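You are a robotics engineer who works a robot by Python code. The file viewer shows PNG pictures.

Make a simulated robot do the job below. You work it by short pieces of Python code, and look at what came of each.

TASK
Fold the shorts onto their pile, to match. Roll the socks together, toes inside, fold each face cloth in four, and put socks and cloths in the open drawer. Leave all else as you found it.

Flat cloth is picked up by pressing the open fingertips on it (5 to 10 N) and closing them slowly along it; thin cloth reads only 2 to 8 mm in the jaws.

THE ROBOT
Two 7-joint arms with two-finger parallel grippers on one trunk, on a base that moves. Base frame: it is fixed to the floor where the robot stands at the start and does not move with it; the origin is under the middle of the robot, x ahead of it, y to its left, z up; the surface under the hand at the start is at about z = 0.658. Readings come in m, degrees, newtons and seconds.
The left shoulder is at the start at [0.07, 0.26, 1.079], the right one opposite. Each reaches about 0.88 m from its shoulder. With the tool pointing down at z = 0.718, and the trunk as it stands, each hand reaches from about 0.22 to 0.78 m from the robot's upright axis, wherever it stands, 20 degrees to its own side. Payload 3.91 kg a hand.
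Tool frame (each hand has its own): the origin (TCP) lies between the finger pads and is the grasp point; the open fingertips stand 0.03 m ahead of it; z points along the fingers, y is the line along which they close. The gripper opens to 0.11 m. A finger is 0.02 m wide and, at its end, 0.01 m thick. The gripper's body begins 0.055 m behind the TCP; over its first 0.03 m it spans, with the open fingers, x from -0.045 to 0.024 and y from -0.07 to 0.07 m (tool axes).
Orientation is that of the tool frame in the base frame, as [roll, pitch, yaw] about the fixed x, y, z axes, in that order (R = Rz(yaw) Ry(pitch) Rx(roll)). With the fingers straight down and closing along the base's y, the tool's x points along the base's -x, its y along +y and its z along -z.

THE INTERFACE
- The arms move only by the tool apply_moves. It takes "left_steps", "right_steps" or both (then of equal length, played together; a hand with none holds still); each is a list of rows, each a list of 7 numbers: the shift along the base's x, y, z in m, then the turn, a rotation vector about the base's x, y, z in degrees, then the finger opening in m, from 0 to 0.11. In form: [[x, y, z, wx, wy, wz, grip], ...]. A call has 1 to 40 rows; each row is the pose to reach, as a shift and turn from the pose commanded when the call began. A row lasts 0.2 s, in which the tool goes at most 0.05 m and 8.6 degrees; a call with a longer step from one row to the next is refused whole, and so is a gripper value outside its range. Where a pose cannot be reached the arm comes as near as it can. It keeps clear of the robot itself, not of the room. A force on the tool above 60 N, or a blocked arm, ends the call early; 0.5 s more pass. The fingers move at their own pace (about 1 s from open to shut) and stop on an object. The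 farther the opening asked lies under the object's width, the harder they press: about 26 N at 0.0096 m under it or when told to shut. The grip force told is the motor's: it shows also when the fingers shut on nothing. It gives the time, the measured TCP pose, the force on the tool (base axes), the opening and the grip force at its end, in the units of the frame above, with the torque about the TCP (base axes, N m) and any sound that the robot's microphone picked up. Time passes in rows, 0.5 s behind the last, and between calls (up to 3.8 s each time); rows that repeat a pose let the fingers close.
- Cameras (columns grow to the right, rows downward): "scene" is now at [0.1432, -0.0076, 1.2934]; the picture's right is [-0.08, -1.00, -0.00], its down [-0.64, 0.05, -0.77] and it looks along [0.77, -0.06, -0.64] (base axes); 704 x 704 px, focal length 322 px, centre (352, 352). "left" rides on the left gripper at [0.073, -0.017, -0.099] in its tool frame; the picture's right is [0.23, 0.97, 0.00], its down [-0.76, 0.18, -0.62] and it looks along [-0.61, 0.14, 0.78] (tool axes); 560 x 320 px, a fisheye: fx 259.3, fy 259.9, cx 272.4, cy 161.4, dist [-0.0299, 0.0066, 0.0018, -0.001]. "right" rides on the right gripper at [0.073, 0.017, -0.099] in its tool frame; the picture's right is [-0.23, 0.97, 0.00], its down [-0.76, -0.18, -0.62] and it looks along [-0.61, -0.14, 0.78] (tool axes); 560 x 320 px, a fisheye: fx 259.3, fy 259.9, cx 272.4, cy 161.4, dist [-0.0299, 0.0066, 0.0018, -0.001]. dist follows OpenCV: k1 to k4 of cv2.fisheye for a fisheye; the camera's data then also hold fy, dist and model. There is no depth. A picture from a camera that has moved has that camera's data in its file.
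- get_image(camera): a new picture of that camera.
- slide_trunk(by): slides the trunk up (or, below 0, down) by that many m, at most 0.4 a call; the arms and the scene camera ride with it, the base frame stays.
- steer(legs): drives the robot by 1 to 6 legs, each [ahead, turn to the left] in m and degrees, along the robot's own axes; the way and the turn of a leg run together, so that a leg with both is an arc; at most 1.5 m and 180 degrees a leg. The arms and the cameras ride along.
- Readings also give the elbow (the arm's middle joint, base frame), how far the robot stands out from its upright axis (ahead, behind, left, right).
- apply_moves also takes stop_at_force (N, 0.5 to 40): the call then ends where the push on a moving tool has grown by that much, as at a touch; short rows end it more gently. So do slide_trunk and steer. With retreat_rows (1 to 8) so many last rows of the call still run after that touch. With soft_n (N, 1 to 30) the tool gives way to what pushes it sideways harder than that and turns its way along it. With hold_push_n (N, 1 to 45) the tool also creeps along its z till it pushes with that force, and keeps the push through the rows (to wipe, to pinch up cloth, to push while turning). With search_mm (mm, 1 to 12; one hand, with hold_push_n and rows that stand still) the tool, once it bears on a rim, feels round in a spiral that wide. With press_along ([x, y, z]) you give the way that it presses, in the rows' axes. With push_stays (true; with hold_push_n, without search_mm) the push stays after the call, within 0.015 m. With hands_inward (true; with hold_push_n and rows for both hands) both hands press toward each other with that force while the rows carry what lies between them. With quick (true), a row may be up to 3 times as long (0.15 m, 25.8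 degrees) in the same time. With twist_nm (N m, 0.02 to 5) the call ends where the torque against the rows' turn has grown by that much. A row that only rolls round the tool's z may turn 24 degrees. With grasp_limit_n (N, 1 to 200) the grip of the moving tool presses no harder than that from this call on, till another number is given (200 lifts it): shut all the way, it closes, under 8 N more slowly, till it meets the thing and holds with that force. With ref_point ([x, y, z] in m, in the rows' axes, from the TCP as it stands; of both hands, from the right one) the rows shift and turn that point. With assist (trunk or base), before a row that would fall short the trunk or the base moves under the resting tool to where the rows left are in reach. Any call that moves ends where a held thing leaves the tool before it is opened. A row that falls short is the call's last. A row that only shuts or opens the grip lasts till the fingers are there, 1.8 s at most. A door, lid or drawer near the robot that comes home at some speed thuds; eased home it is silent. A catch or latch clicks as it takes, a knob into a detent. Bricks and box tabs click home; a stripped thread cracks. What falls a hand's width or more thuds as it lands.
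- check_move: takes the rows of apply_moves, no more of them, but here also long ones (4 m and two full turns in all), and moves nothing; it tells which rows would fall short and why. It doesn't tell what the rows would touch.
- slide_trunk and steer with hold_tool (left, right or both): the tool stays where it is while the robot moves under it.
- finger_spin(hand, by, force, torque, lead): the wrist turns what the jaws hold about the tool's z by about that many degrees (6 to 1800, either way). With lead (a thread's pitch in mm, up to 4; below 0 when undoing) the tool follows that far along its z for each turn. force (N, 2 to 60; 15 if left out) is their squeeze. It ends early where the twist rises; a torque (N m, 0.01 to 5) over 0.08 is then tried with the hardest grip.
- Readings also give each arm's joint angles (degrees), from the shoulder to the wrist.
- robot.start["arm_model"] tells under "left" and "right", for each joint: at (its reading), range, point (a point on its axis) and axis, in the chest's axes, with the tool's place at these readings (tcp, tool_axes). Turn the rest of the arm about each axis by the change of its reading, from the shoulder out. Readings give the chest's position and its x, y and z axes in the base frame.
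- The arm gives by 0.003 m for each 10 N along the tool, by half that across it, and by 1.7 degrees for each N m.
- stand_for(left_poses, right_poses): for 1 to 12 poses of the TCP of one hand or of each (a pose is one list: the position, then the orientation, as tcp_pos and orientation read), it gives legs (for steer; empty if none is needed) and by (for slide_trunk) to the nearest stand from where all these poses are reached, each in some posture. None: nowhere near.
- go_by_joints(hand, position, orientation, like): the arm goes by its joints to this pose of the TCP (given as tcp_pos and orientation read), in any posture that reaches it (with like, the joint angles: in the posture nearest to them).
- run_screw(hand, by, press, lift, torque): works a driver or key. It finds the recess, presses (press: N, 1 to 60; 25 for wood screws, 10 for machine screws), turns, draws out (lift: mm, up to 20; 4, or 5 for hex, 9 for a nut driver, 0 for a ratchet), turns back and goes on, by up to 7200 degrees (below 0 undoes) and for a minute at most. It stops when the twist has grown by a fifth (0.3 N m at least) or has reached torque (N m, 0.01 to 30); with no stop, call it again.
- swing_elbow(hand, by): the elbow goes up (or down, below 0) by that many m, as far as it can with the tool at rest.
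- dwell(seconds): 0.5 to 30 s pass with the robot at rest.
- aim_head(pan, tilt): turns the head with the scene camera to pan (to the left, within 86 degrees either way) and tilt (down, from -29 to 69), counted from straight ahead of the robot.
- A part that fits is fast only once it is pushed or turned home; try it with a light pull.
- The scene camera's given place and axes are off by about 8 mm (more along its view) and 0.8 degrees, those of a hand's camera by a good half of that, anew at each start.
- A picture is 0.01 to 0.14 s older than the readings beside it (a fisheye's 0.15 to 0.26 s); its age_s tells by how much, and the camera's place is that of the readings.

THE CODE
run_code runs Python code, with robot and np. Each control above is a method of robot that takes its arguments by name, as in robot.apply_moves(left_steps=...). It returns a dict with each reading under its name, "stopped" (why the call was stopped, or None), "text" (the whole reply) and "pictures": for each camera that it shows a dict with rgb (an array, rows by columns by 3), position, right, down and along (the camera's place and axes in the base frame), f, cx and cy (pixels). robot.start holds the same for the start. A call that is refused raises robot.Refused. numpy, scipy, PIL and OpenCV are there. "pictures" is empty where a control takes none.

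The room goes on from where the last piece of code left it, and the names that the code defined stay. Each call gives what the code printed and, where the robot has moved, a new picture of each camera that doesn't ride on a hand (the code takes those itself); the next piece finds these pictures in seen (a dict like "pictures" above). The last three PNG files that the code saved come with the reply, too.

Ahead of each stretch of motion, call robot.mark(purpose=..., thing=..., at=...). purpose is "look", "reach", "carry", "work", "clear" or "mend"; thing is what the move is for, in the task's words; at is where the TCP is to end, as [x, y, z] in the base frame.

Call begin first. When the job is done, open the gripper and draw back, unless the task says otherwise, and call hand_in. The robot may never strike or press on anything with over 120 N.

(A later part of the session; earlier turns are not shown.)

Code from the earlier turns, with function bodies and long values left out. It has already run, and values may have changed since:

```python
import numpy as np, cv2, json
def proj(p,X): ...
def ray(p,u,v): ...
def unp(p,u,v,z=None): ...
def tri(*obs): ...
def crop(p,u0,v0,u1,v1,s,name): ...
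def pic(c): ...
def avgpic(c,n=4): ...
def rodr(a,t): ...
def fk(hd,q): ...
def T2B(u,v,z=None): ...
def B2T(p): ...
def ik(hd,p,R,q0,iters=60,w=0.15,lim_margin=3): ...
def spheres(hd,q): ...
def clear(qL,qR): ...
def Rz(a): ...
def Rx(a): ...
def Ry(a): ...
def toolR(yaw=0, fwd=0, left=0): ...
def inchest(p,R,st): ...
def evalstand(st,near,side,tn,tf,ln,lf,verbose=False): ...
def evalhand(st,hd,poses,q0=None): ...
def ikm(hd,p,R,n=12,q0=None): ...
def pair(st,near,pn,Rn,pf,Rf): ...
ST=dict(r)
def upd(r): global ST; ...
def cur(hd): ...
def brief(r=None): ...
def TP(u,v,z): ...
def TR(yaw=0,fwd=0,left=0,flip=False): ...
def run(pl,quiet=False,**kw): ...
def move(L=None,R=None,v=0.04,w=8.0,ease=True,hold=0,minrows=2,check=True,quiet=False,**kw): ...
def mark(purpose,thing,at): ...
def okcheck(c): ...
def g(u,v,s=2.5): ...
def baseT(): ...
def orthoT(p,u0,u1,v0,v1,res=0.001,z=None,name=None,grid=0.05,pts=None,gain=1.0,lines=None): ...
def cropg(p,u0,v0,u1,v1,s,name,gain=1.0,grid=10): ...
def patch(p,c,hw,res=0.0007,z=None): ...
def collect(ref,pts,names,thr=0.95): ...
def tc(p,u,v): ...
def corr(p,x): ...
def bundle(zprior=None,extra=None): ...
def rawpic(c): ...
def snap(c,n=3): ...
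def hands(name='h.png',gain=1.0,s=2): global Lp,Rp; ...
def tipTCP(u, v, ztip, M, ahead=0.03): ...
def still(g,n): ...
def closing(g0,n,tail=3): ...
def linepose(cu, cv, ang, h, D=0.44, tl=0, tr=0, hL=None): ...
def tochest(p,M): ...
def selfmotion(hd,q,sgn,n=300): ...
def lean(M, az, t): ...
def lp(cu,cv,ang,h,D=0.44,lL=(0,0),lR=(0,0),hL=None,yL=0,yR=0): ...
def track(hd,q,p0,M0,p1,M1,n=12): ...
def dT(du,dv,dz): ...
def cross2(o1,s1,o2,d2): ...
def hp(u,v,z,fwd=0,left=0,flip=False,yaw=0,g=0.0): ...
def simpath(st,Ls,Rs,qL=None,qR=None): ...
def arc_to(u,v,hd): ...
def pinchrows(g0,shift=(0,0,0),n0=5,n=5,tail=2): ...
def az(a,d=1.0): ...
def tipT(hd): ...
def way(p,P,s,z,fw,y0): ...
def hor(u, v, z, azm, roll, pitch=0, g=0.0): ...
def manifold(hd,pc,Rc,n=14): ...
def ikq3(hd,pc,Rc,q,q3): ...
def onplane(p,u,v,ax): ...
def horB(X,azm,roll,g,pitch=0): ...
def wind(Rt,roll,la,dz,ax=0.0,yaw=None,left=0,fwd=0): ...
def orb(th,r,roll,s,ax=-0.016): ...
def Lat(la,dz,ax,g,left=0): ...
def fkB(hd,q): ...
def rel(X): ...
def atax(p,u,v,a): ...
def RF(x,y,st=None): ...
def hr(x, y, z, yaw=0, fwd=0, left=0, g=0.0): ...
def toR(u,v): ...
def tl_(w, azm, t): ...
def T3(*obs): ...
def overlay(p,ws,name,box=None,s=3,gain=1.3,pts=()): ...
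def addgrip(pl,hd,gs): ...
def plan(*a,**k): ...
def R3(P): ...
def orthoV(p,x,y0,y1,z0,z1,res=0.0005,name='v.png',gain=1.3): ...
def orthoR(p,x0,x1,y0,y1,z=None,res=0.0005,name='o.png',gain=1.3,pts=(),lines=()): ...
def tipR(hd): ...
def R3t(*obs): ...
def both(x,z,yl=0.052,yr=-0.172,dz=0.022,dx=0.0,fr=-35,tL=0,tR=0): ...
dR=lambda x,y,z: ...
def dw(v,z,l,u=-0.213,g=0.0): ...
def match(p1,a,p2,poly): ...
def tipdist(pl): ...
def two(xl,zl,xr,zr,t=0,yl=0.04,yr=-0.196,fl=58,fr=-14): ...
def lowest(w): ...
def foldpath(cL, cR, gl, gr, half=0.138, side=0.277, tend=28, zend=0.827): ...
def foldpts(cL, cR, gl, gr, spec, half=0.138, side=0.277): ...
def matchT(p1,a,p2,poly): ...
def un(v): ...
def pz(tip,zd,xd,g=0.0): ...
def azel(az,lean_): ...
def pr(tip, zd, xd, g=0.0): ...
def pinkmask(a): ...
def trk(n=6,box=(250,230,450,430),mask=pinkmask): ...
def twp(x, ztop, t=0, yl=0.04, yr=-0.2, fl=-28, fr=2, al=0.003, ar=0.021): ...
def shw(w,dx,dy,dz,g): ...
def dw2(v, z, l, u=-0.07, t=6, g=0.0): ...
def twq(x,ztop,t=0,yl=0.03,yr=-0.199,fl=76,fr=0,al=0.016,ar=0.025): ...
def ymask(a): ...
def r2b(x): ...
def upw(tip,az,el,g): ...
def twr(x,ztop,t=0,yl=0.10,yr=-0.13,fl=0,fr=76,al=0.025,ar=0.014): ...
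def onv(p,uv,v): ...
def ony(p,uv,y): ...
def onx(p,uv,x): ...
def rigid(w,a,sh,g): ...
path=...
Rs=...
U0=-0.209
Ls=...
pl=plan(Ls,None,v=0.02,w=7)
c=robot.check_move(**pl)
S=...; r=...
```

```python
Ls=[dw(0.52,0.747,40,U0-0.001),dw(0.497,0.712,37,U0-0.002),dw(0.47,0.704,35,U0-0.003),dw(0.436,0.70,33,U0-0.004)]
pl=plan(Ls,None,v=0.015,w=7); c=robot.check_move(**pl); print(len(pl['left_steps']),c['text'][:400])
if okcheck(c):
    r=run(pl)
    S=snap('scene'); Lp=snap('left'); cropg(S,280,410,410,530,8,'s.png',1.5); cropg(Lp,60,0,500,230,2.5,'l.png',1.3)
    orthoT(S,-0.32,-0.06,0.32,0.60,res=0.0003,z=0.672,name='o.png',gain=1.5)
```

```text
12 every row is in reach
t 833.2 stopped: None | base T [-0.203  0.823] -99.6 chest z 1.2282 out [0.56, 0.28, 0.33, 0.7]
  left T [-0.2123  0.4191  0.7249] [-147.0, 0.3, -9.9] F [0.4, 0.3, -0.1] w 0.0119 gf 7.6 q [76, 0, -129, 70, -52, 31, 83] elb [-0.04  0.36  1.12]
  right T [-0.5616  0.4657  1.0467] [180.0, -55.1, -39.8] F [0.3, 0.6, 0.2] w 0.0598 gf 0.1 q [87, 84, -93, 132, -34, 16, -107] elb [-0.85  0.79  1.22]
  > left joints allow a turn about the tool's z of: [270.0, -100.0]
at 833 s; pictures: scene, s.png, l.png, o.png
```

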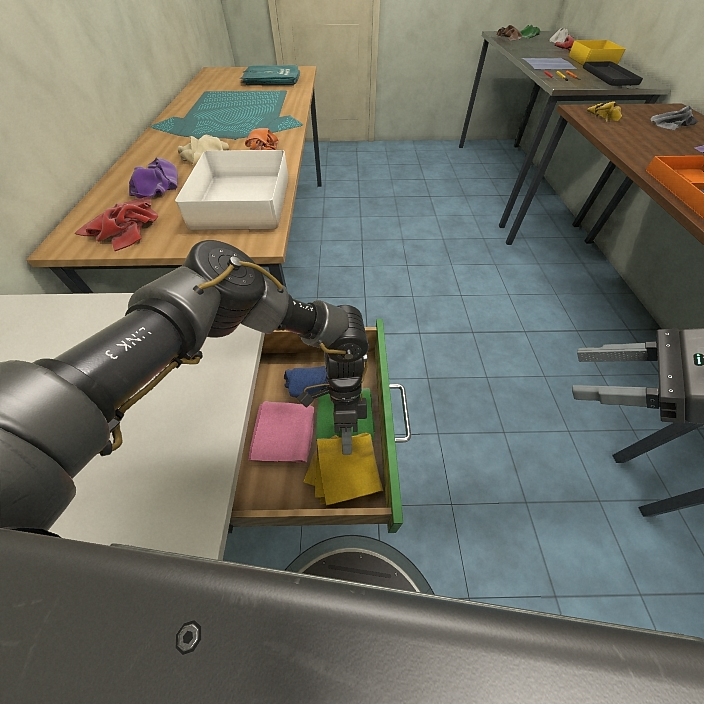

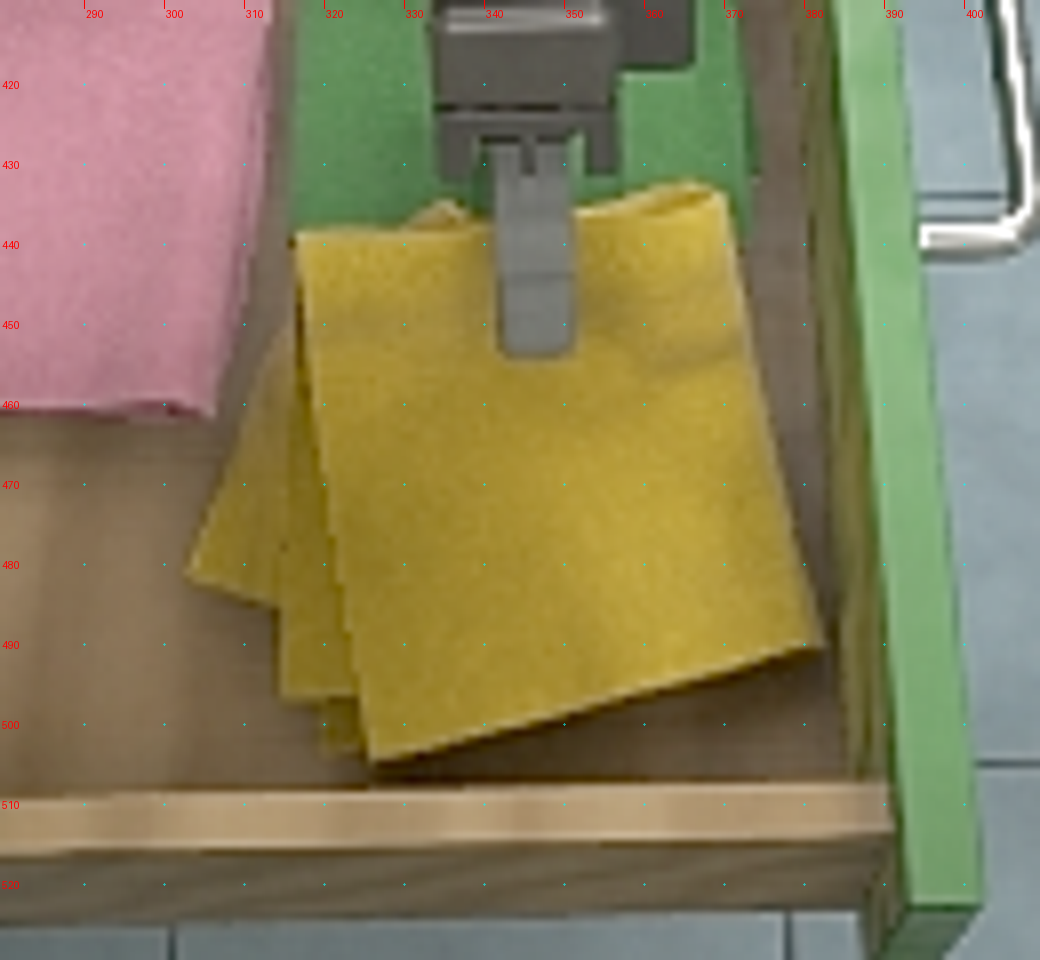

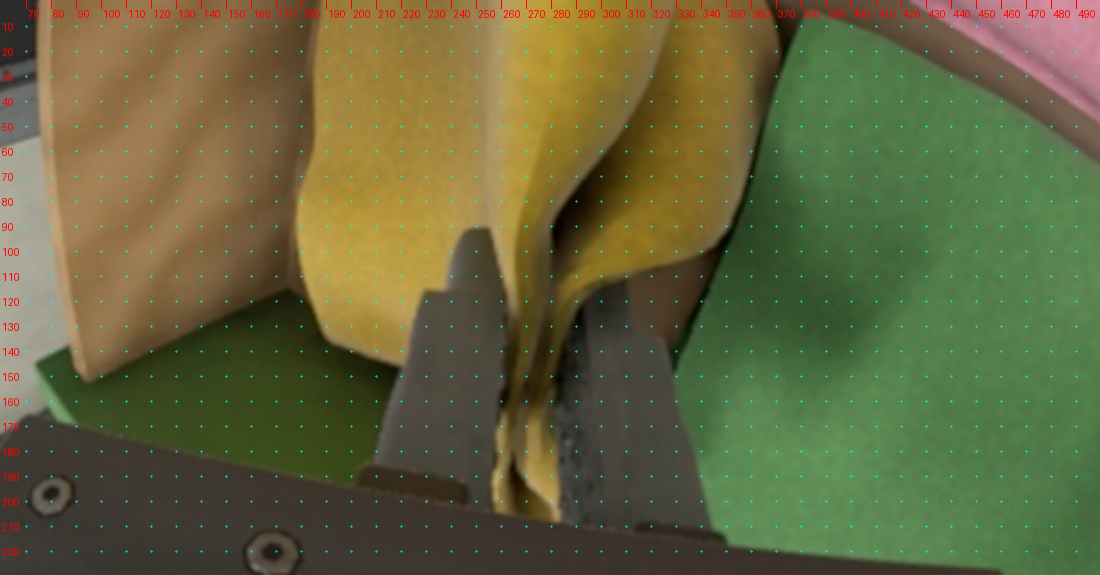

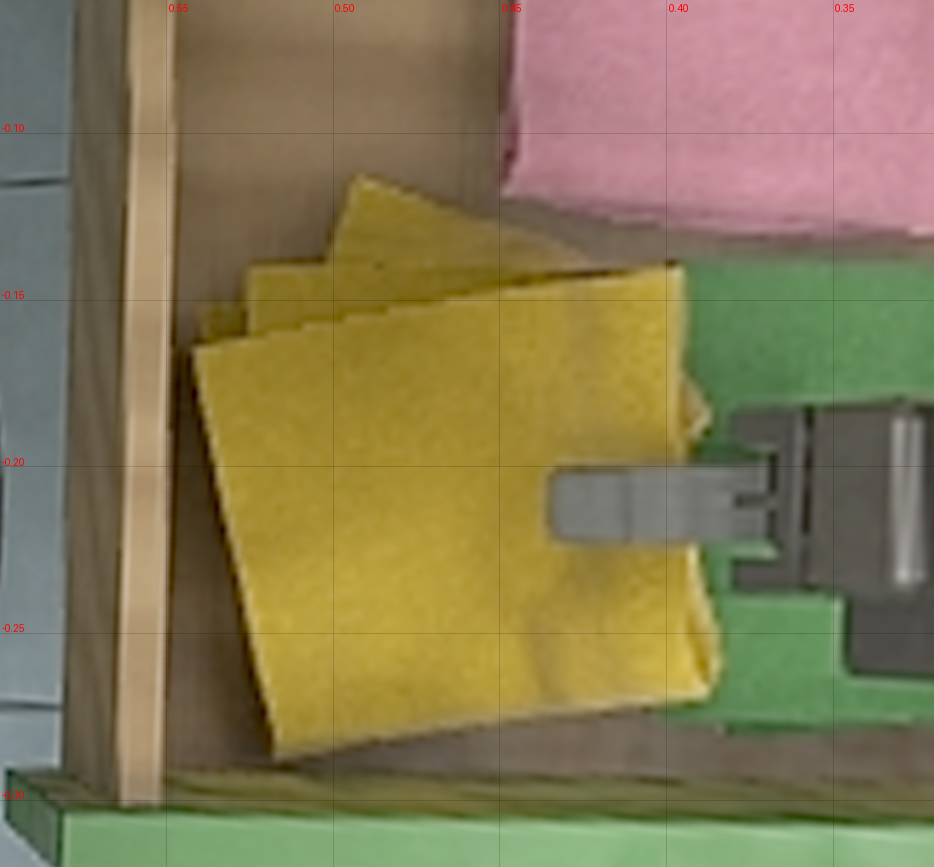

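```python
Ls=[dw(0.452,0.765,26,-0.212),dw(0.465,0.86,12,-0.212),dw(0.45,0.97,0,-0.21),hr(0.43,0.03,1.05,yaw=50),hr(0.45,0.06,1.10,yaw=-5),hr(0.46,0.075,1.12,yaw=-60),hr(0.46,0.08,1.125,yaw=-113)]
pl=plan(Ls,None,v=0.028,w=8); c=robot.check_move(**pl); print(len(pl['left_steps']),c['text'][:400])
Rc=(cur('right')[0],cur('right')[1],0.06)
simpath((*baseT(),1.228),Ls,[Rc]*len(Ls),np.array([76,0,-129,70,-52,31,83.]),np.array([87,84,-93,132,-34,16,-107.]))
```

```text
39 every row is in reach
 l [83, 5, -122, 91, -55, 18, 96] e0.000/0 d0.511 elb[-0.01  0.34  1.17] r [87, 84, -93, 131, -34, 16, -107] e0.000/0 d0.348 elb[-0.85  0.79  1.22] [0.291 0.194]
 l [95, 6, -114, 115, -61, 5, 116] e0.000/0 d0.416 elb[-0.01  0.34  1.25] r [87, 84, -93, 131, -34, 16, -107] e0.000/0 d0.348 elb[-0.85  0.79  1.22] [0.271 0.163]
 l [111, 6, -106, 127, -67, 8, 130] e0.000/0 d0.365 elb[-0.01  0.36  1.35] r [87, 84, -93, 131, -34, 16, -107] e0.000/0 d0.348 elb[-0.85  0.79  1.22] [0.284 0.153]
 l [120, 5, -105, 111, -67, 23, 67] e0.000/0 d0.429 elb[-0.01  0.38  1.41] r [87, 84, -93, 131, -34, 16, -107] e0.000/0 d0.348 elb[-0.85  0.79  1.22] [0.254 0.16 ]
 l [128, 9, -109, 109, -65, 31, 6] e0.000/0 d0.439 elb[0.02 0.41 1.45] r [87, 84, -93, 131, -34, 16, -107] e0.000/0 d0.348 elb[-0.85  0.79  1.22] [0.291 0.146]
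 l [134, 9, -115, 108, -60, 36, -52] e0.000/0 d0.446 elb[0.03 0.43 1.48] r [87, 84, -93, 131, -34, 16, -107] e0.000/0 d0.348 elb[-0.85  0.79  1.22] [0.317 0.133]
 l [137, 9, -121, 109, -54, 38, -104] e0.000/0 d0.445 elb[0.03 0.44 1.5 ] r [87, 84, -93, 131, -34, 16, -107] e0.000/0 d0.348 elb[-0.85  0.79  1.22] [0.308 0.12 ]
at 833 s; pictures: scene
```

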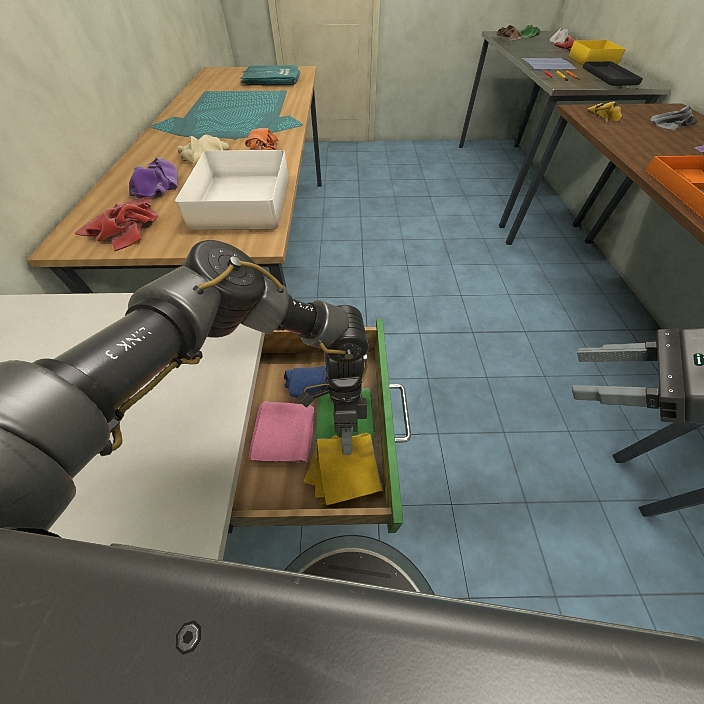

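```python
S=snap('scene',3)
hands()
brief(ST) if False else None
print(baseT())
print(tipT('left'),tipT('right'))
```

```text
(np.float64(-0.20273380288850446), np.float64(0.8231006834928305), np.float64(-99.6))
[-0.21245516  0.43547582  0.69974023] [-0.54029635  0.45340929  1.02953562]
at 833 s; pictures: h.png
```

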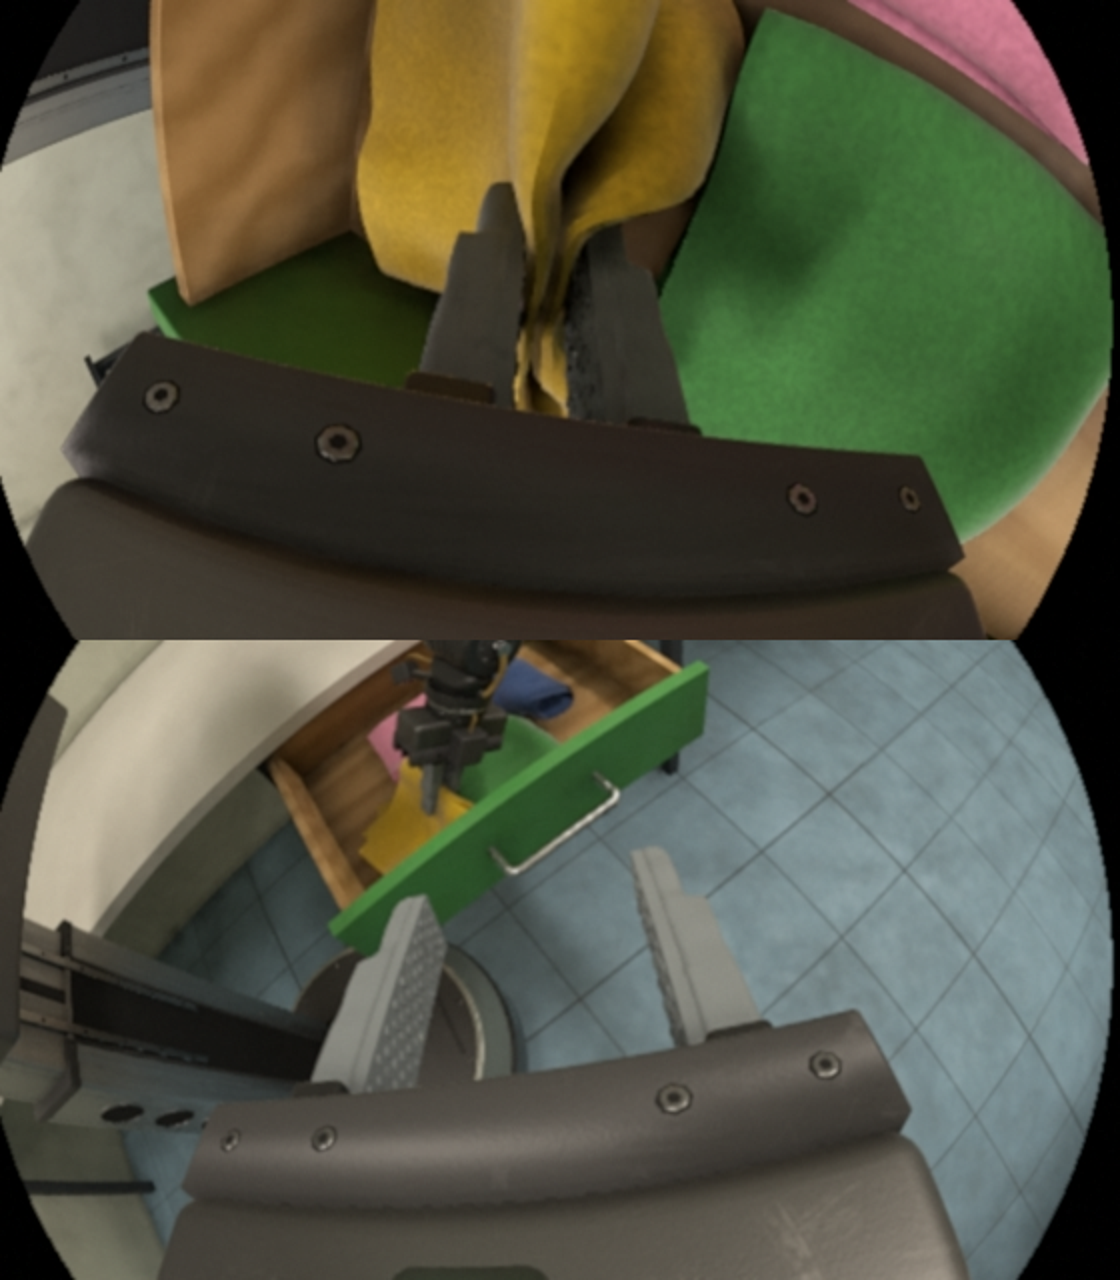

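```python
from PIL import Image
Image.fromarray(np.clip(S['rgb'].astype(float)*1.2,0,255).astype(np.uint8)).resize((1056,1056)).save('s.png')
orthoT(S,-0.32,0.02,0.25,0.62,res=0.0004,z=0.672,name='o.png',gain=1.5)
print(type(pl), pl.keys() if isinstance(pl,dict) else len(pl))
import dis
```

```text
<class 'dict'> dict_keys(['left_steps'])
at 833 s; pictures: s.png, o.png
```

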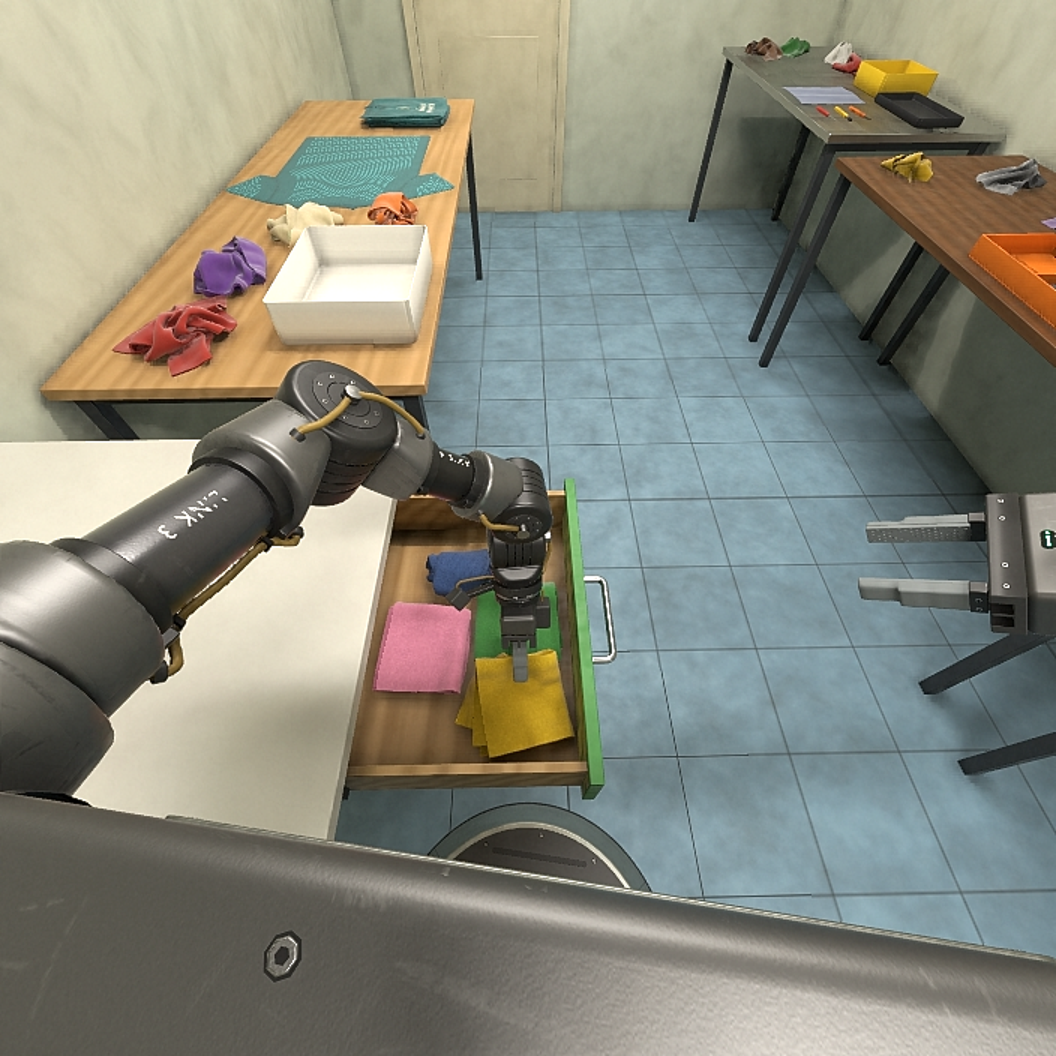

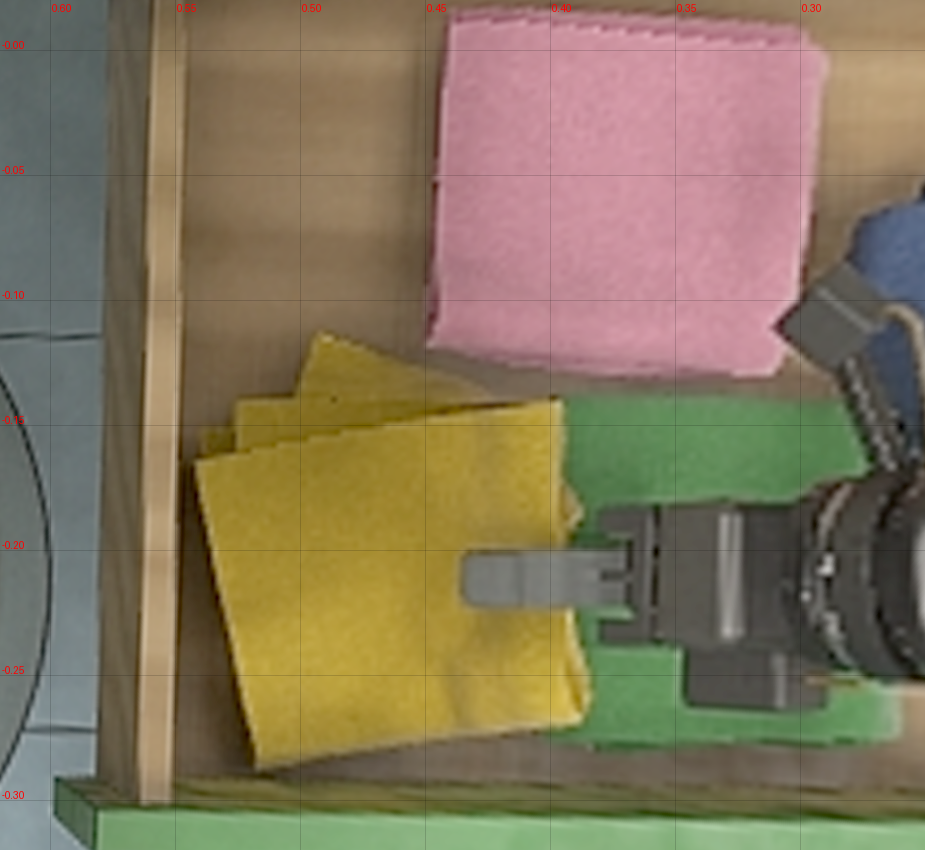

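```python
tgt=hr(0.46,0.08,1.125,yaw=-113)
print(tgt)
mark('mend','yellow face cloth',tgt[0] if not isinstance(tgt,dict) else tgt)
```

```text
(array([ 0.33866016, -0.31261963,  1.155     ]), array([[-0.73727734,  0.67559021,  0.        ],
       [ 0.67559021,  0.73727734,  0.        ],
       [ 0.        ,  0.        , -1.        ]]), 0.0)
at 833 s; pictures: none, as the robot has not moved
```

```python
r=run(pl)
S=snap('scene',3)
hands(gain=1.2)
print(tipR('left'),tipR('right'))
```

```text
t 841.8 stopped: None | base T [-0.203  0.823] -99.6 chest z 1.2275 out [0.52, 0.28, 0.36, 0.7]
  left T [-0.2004  0.3557  1.1545] [179.8, 0.1, 137.4] F [-0.2, 0.1, -0.4] w 0.0119 gf 6.2 q [137, 9, -120, 109, -55, 38, -104] elb [0.03 0.44 1.49]
  right T [-0.5615  0.4657  1.0467] [180.0, -55.1, -39.8] F [0.3, 0.3, 0.3] w 0.0598 gf 0.1 q [88, 84, -93, 132, -34, 16, -107] elb [-0.85  0.79  1.22]
  > left joints allow a turn about the tool's z of: [70.0, -280.0]
[0.4604 0.0803 1.1245] [ 0.4208 -0.2711  1.0295]
at 842 s; pictures: scene, h.png
```

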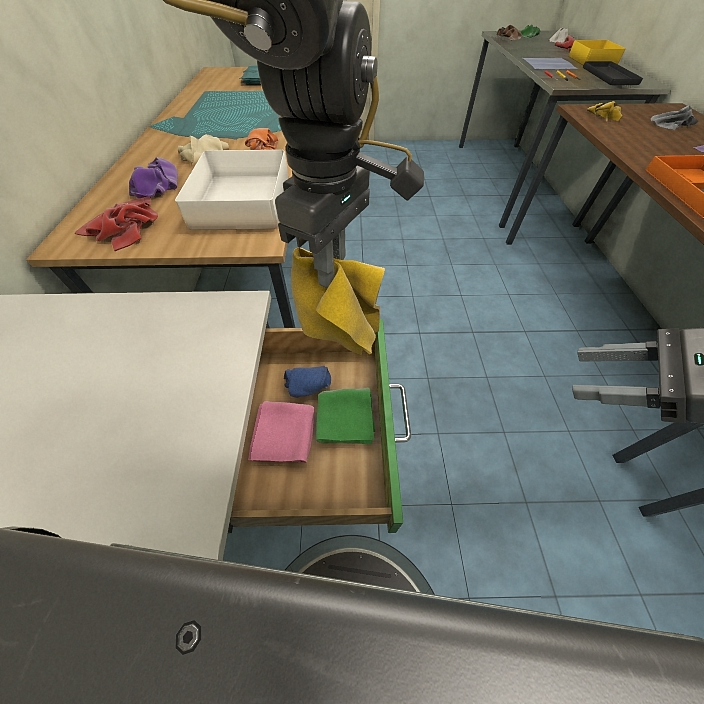

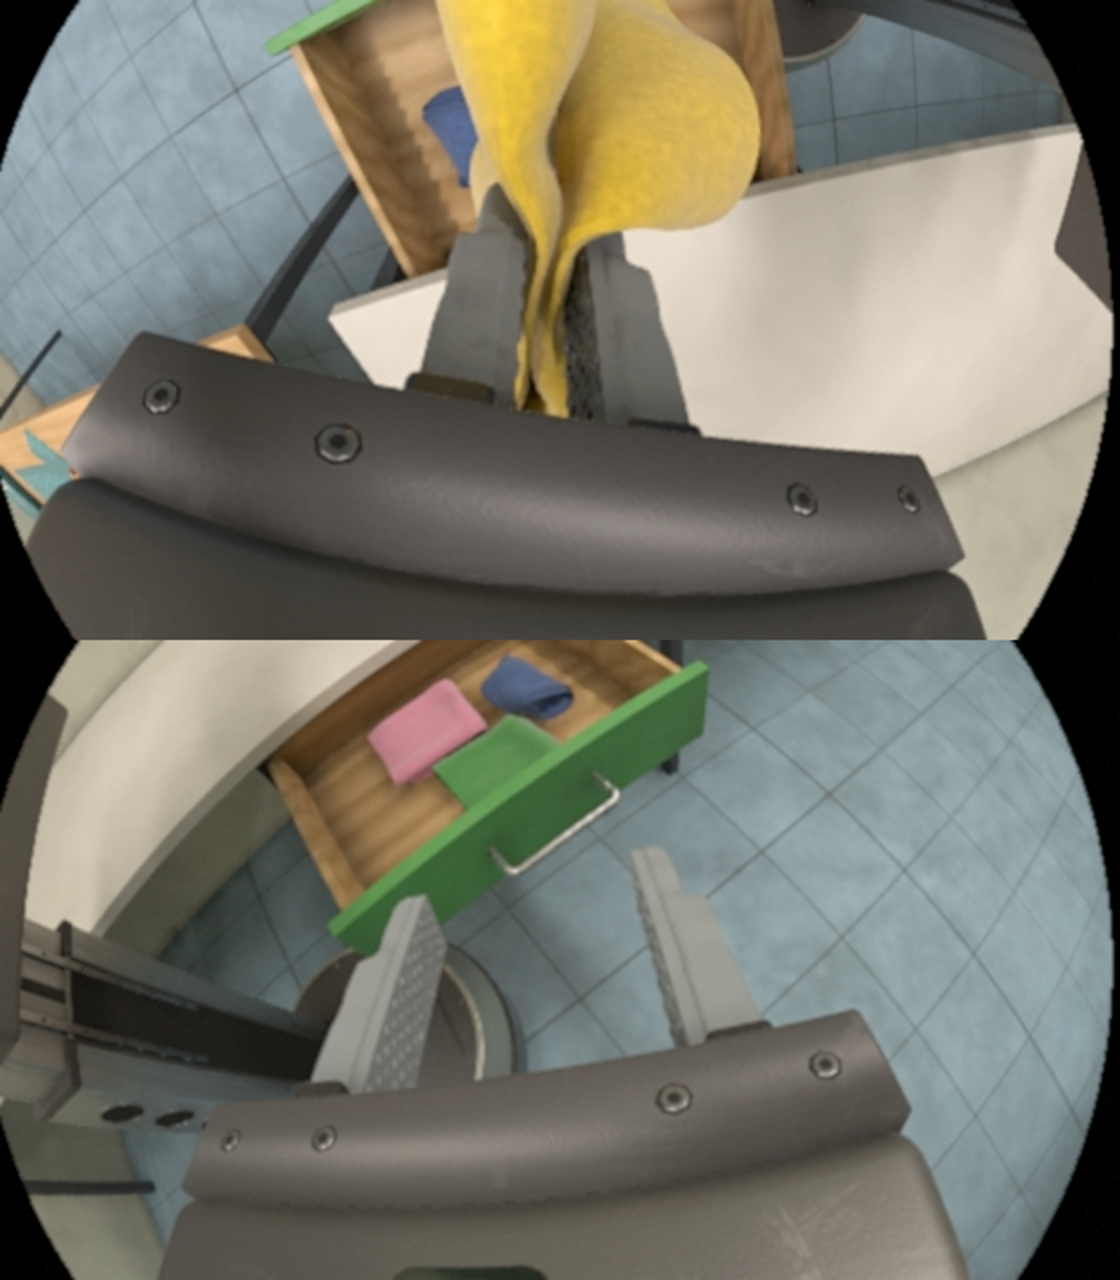

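```python
S0=S
cropg(S,270,220,410,370,7,'c.png',gain=1.4)
```

```text
at 842 s; pictures: c.png
```

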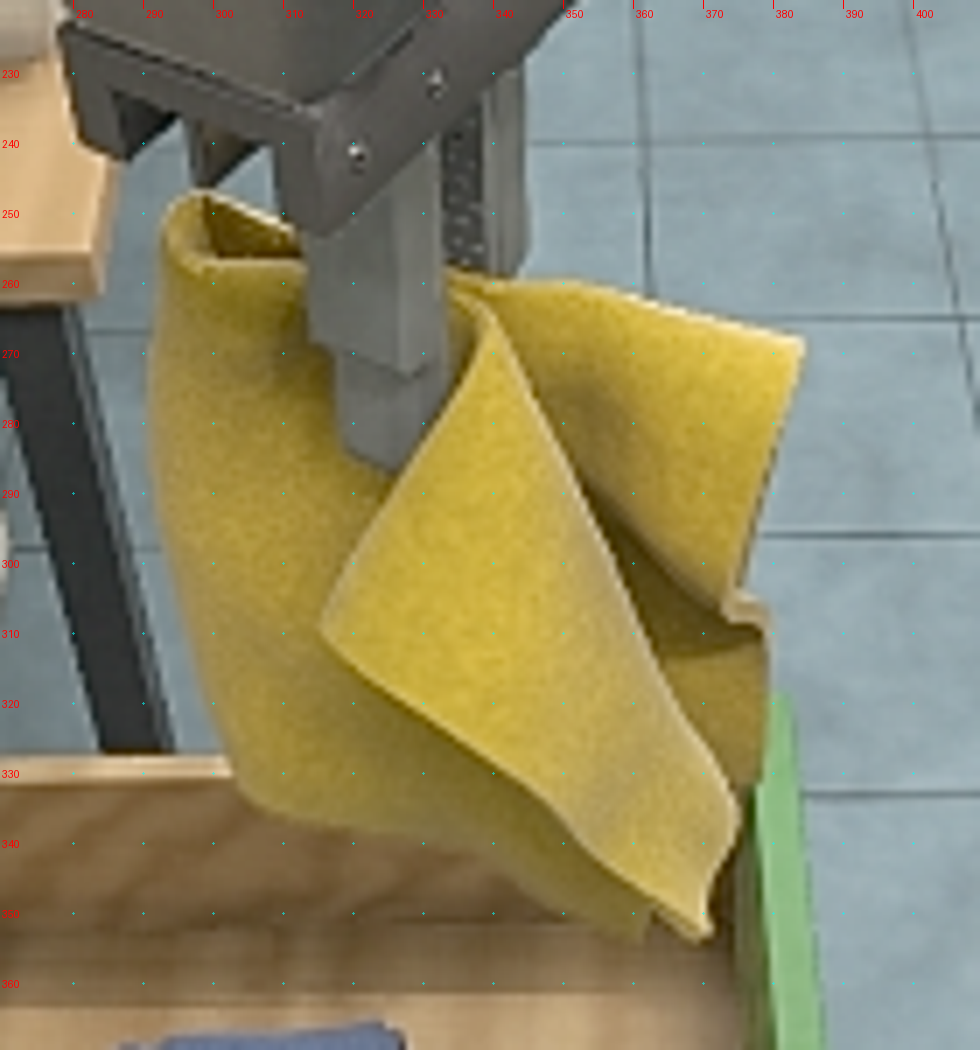

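```python
r=robot.steer(legs=[[0,38]])
upd(r); brief(r)
S=snap('scene',3)
cropg(S,270,220,410,370,7,'c.png',gain=1.4)
print(baseT(),tipR('left'),tipR('right'))
```

```text
t 845.1 stopped: None | base T [-0.207  0.823] -61.0 chest z 1.2275 out [0.52, 0.28, 0.36, 0.7]
  left T [0.0884 0.4615 1.1549] [179.8, 0.1, 176.3] F [-0.1, -0.1, -0.3] w 0.0119 gf 6.4 q [137, 9, -120, 109, -55, 38, -104] elb [0.21 0.67 1.49]
  right T [-0.2616  0.3223  1.0464] [180.0, -55.1, -1.2] F [0.0, 0.8, 0.0] w 0.0598 gf 0.0 q [87, 84, -93, 132, -34, 16, -107] elb [-0.69  0.39  1.22]
(np.float64(-0.20682897638337505), np.float64(0.8232995654852523), np.float64(-61.00000000000001)) [0.4595 0.0829 1.1249] [ 0.4201 -0.2677  1.0292]
at 845 s; pictures: scene, c.png
```

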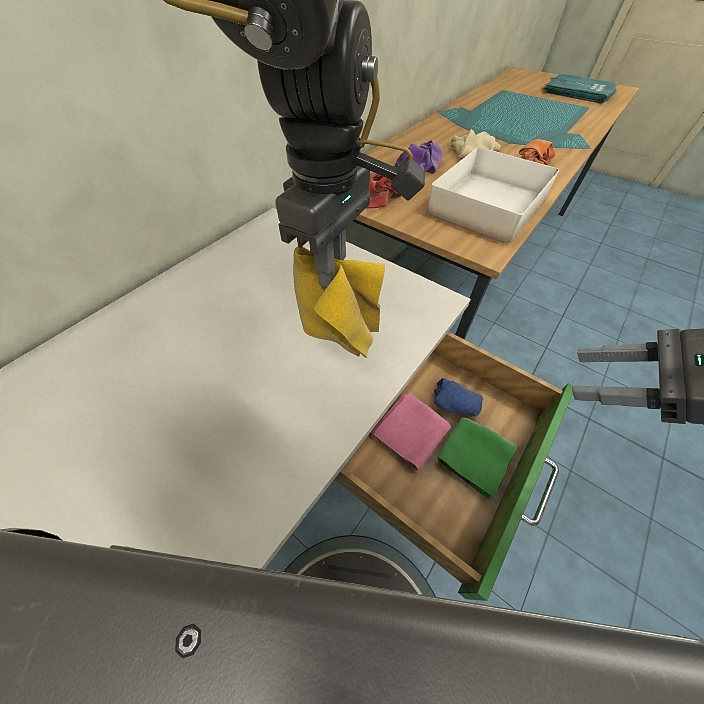

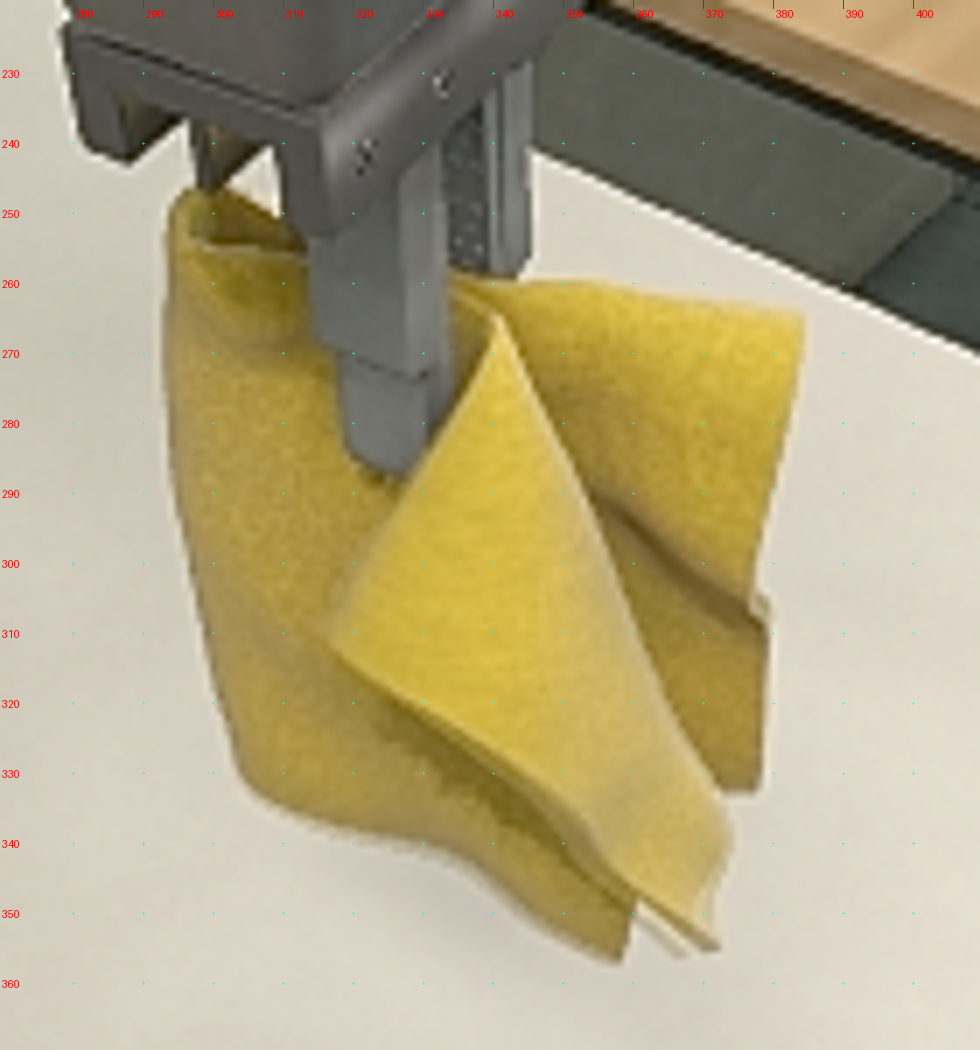

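```python
def b2r(p):
    t=B2T(np.array(p)); u,v,h=baseT(); h=np.radians(h)
    d=np.array([t[0]-u,t[1]-v]); return np.array([d[0]*np.cos(h)+d[1]*np.sin(h),-d[0]*np.sin(h)+d[1]*np.cos(h),t[2] if len(t)>2 else p[2]])
print(b2r(S['position']))
for uv,zs in [((384,265),(1.16,1.15,1.14)),((377,306),(1.10,1.09,1.08,1.07)),((378,332),(1.04,1.03,1.02,1.01)),((372,355),(1.04,1.03,1.02)),((358,357),(1.03,1.01,1.0)),((317,311),(1.12,1.11,1.1))]:
    print(uv,[np.round(b2r(unp(S,*uv,z=z)),3) for z in zs])
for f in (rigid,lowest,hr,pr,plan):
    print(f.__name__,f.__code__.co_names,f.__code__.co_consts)
```

```text
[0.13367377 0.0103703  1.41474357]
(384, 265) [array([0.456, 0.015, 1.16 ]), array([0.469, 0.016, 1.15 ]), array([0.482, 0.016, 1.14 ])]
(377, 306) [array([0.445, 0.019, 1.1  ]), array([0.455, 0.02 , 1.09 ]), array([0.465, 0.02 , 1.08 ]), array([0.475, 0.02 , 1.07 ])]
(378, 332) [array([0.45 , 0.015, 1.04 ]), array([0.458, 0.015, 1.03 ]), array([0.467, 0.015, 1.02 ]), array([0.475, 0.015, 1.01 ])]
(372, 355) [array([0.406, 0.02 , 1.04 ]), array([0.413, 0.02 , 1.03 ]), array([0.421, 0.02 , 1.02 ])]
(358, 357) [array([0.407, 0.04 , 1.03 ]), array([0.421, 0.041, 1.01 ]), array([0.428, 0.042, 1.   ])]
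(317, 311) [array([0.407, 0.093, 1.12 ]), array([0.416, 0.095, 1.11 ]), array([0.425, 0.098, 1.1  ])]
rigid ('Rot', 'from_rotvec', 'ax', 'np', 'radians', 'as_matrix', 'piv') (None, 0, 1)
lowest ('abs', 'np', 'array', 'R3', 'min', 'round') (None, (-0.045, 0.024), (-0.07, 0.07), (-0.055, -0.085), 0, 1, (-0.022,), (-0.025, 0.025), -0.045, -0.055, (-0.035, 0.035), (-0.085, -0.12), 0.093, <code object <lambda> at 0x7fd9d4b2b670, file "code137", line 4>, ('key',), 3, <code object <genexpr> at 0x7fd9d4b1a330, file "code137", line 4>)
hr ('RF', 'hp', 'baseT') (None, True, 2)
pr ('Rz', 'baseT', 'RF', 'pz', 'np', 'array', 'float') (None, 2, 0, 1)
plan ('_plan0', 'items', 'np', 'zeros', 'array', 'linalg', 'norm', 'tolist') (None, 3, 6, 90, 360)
at 845 s; pictures: none, as the robot has not moved
```

```python
from scipy.spatial.transform import Rotation as Rot
pre=hr(0.46,-0.055,1.10,yaw=90,fwd=83,g=0.05)
gr=hr(0.462,0.048,1.09,yaw=90,fwd=83,g=0.05)
L0=cur('left'); print(L0)
st=(*baseT(),1.228)
print(st)
h=np.radians(baseT()[2])
# robot x axis in base frame
ex=np.array(hr(1,0,1.0)[0])-np.array(hr(0,0,1.0)[0]); ey=np.array(hr(0,1,1.0)[0])-np.array(hr(0,0,1.0)[0])
print(ex,ey)
ax=ex; piv=gr[0]+0.03*gr[1][:,2]
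Ls=[L0,L0]; Rs=[pre,gr]
for a,sh in [(-20,(0,-0.01,0.01)),(-40,(0,-0.03,0.02)),(-60,(0,-0.05,0.03)),(-80,(0,-0.07,0.04))]:
    s=sh[0]*ex+sh[1]*ey+np.array([0,0,sh[2]])
    Ls.append(rigid(L0,a,s,0.0)); Rs.append(rigid(gr,a,s,0.0))
print(simpath(st,Ls,Rs))
```

```text
(array([ 0.6414, -0.2586,  1.1549]), array([[-0.9979141 ,  0.06452584,  0.00196694],
       [ 0.06453221,  0.99790993,  0.00337075],
       [-0.00174533,  0.00349065, -0.99999238]]))
(np.float64(-0.20682897638337505), np.float64(0.8232995654852523), np.float64(-61.00000000000001), 1.228)
[ 0.3272179  -0.94494891  0.        ] [0.94494891 0.3272179  0.        ]
 l [133, -10, -127, 69, -81, 76, 169] e0.088/54 d0.559 elb[0.11 0.6  1.47] r [88, 52, -107, 120, 4, 22, -104] e0.000/0 d0.403 elb[-0.52  0.28  1.21] [0.11  0.103]
 l [133, -10, -127, 69, -81, 76, 169] e0.088/54 d0.559 elb[0.11 0.6  1.47] r [85, 37, -106, 117, 6, 9, -103] e0.000/0 d0.418 elb[-0.42  0.26  1.19] [0.054 0.103]
 l [126, 5, -124, 68, -81, 74, 169] e0.078/45 d0.561 elb[0.21 0.61 1.44] r [102, 34, -107, 119, -13, 7, -89] e0.000/0 d0.406 elb[-0.41  0.26  1.29] [0.083 0.148]
 l [115, 6, -130, 62, -81, 90, 169] e0.059/43 d0.574 elb[0.24 0.59 1.37] r [117, 27, -109, 117, -29, 14, -79] e0.000/0 d0.415 elb[-0.38  0.29  1.38] [0.07  0.177]
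 l [46, 17, -7, 92, -81, 17, 169] e0.096/48 d0.493 elb[0.28 0.69 1.  ] r [127, 17, -111, 111, -42, 26, -75] e0.000/0 d0.439 elb[-0.33  0.33  1.44] [0.085 0.166]
 l [36, 14, -11, 94, -81, 26, 169] e0.044/35 d0.485 elb[0.25 0.72 0.95] r [135, 4, -116, 103, -54, 38, -78] e0.000/0 d0.469 elb[-0.26  0.39  1.49] [0.071 0.115]
None
at 845 s; pictures: none, as the robot has not moved
```

```python
qL=[137,9,-120,109,-55,38,-104]; qR=[87,84,-93,132,-34,16,-107]
simpath(st,Ls,Rs,qL,qR)
```

```text
l [137, 9, -120, 109, -55, 38, -104] e0.000/0 d0.445 elb[0.21 0.67 1.49] r [79, 53, -93, 120, -5, 22, -106] e0.000/0 d0.403 elb[-0.53  0.28  1.18] [0.127 0.123]
 l [137, 9, -120, 109, -55, 38, -104] e0.000/0 d0.445 elb[0.21 0.67 1.49] r [77, 38, -93, 117, -4, 9, -105] e0.000/0 d0.417 elb[-0.43  0.26  1.16] [0.042 0.123]
 l [131, 25, -116, 116, -45, 29, -103] e0.000/0 d0.416 elb[0.31 0.71 1.45] r [94, 35, -95, 119, -23, 7, -91] e0.000/0 d0.406 elb[-0.41  0.26  1.25] [0.042 0.183]
 l [122, 38, -114, 121, -32, 21, -107] e0.000/0 d0.397 elb[0.37 0.75 1.38] r [109, 29, -97, 117, -40, 13, -81] e0.000/0 d0.415 elb[-0.38  0.27  1.34] [0.042 0.224]
 l [108, 45, -111, 122, -16, 16, -115] e0.000/0 d0.391 elb[0.41 0.77 1.31] r [120, 19, -100, 110, -54, 24, -78] e0.000/0 d0.439 elb[-0.32  0.31  1.41] [0.042 0.185]
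 l [92, 46, -109, 120, 3, 16, -124] e0.000/0 d0.401 elb[0.41 0.76 1.23] r [129, 6, -106, 101, -66, 35, -82] e0.000/0 d0.469 elb[-0.26  0.37  1.46] [0.042 0.137]
at 845 s; pictures: none, as the robot has not moved
```

```python
mark('mend','yellow face cloth',gr[0])
r=move(R=[pre])
S=snap('scene',3)
hands(gain=1.2)
cropg(S,270,220,470,400,5,'c.png',gain=1.4)
```

```text
t 847.7 stopped: None | base T [-0.207  0.823] -61.0 chest z 1.2266 out [0.52, 0.28, 0.36, 0.61]
  left T [0.0885 0.4617 1.1551] [179.8, 0.1, 176.3] F [-0.3, 0.0, -0.4] w 0.0119 gf 7.1 q [137, 9, -120, 109, -55, 38, -104] elb [0.21 0.67 1.49]
  right T [-0.0578  0.3804  1.1039] [179.2, -82.9, 19.8] F [-0.1, 0.6, 0.1] w 0.0508 gf 0.0 q [78, 54, -91, 120, -7, 21, -106] elb [-0.53  0.28  1.17]
  > right joints allow a turn about the tool's z of: [280.0, -60.0]
at 848 s; pictures: scene, h.png, c.png
```

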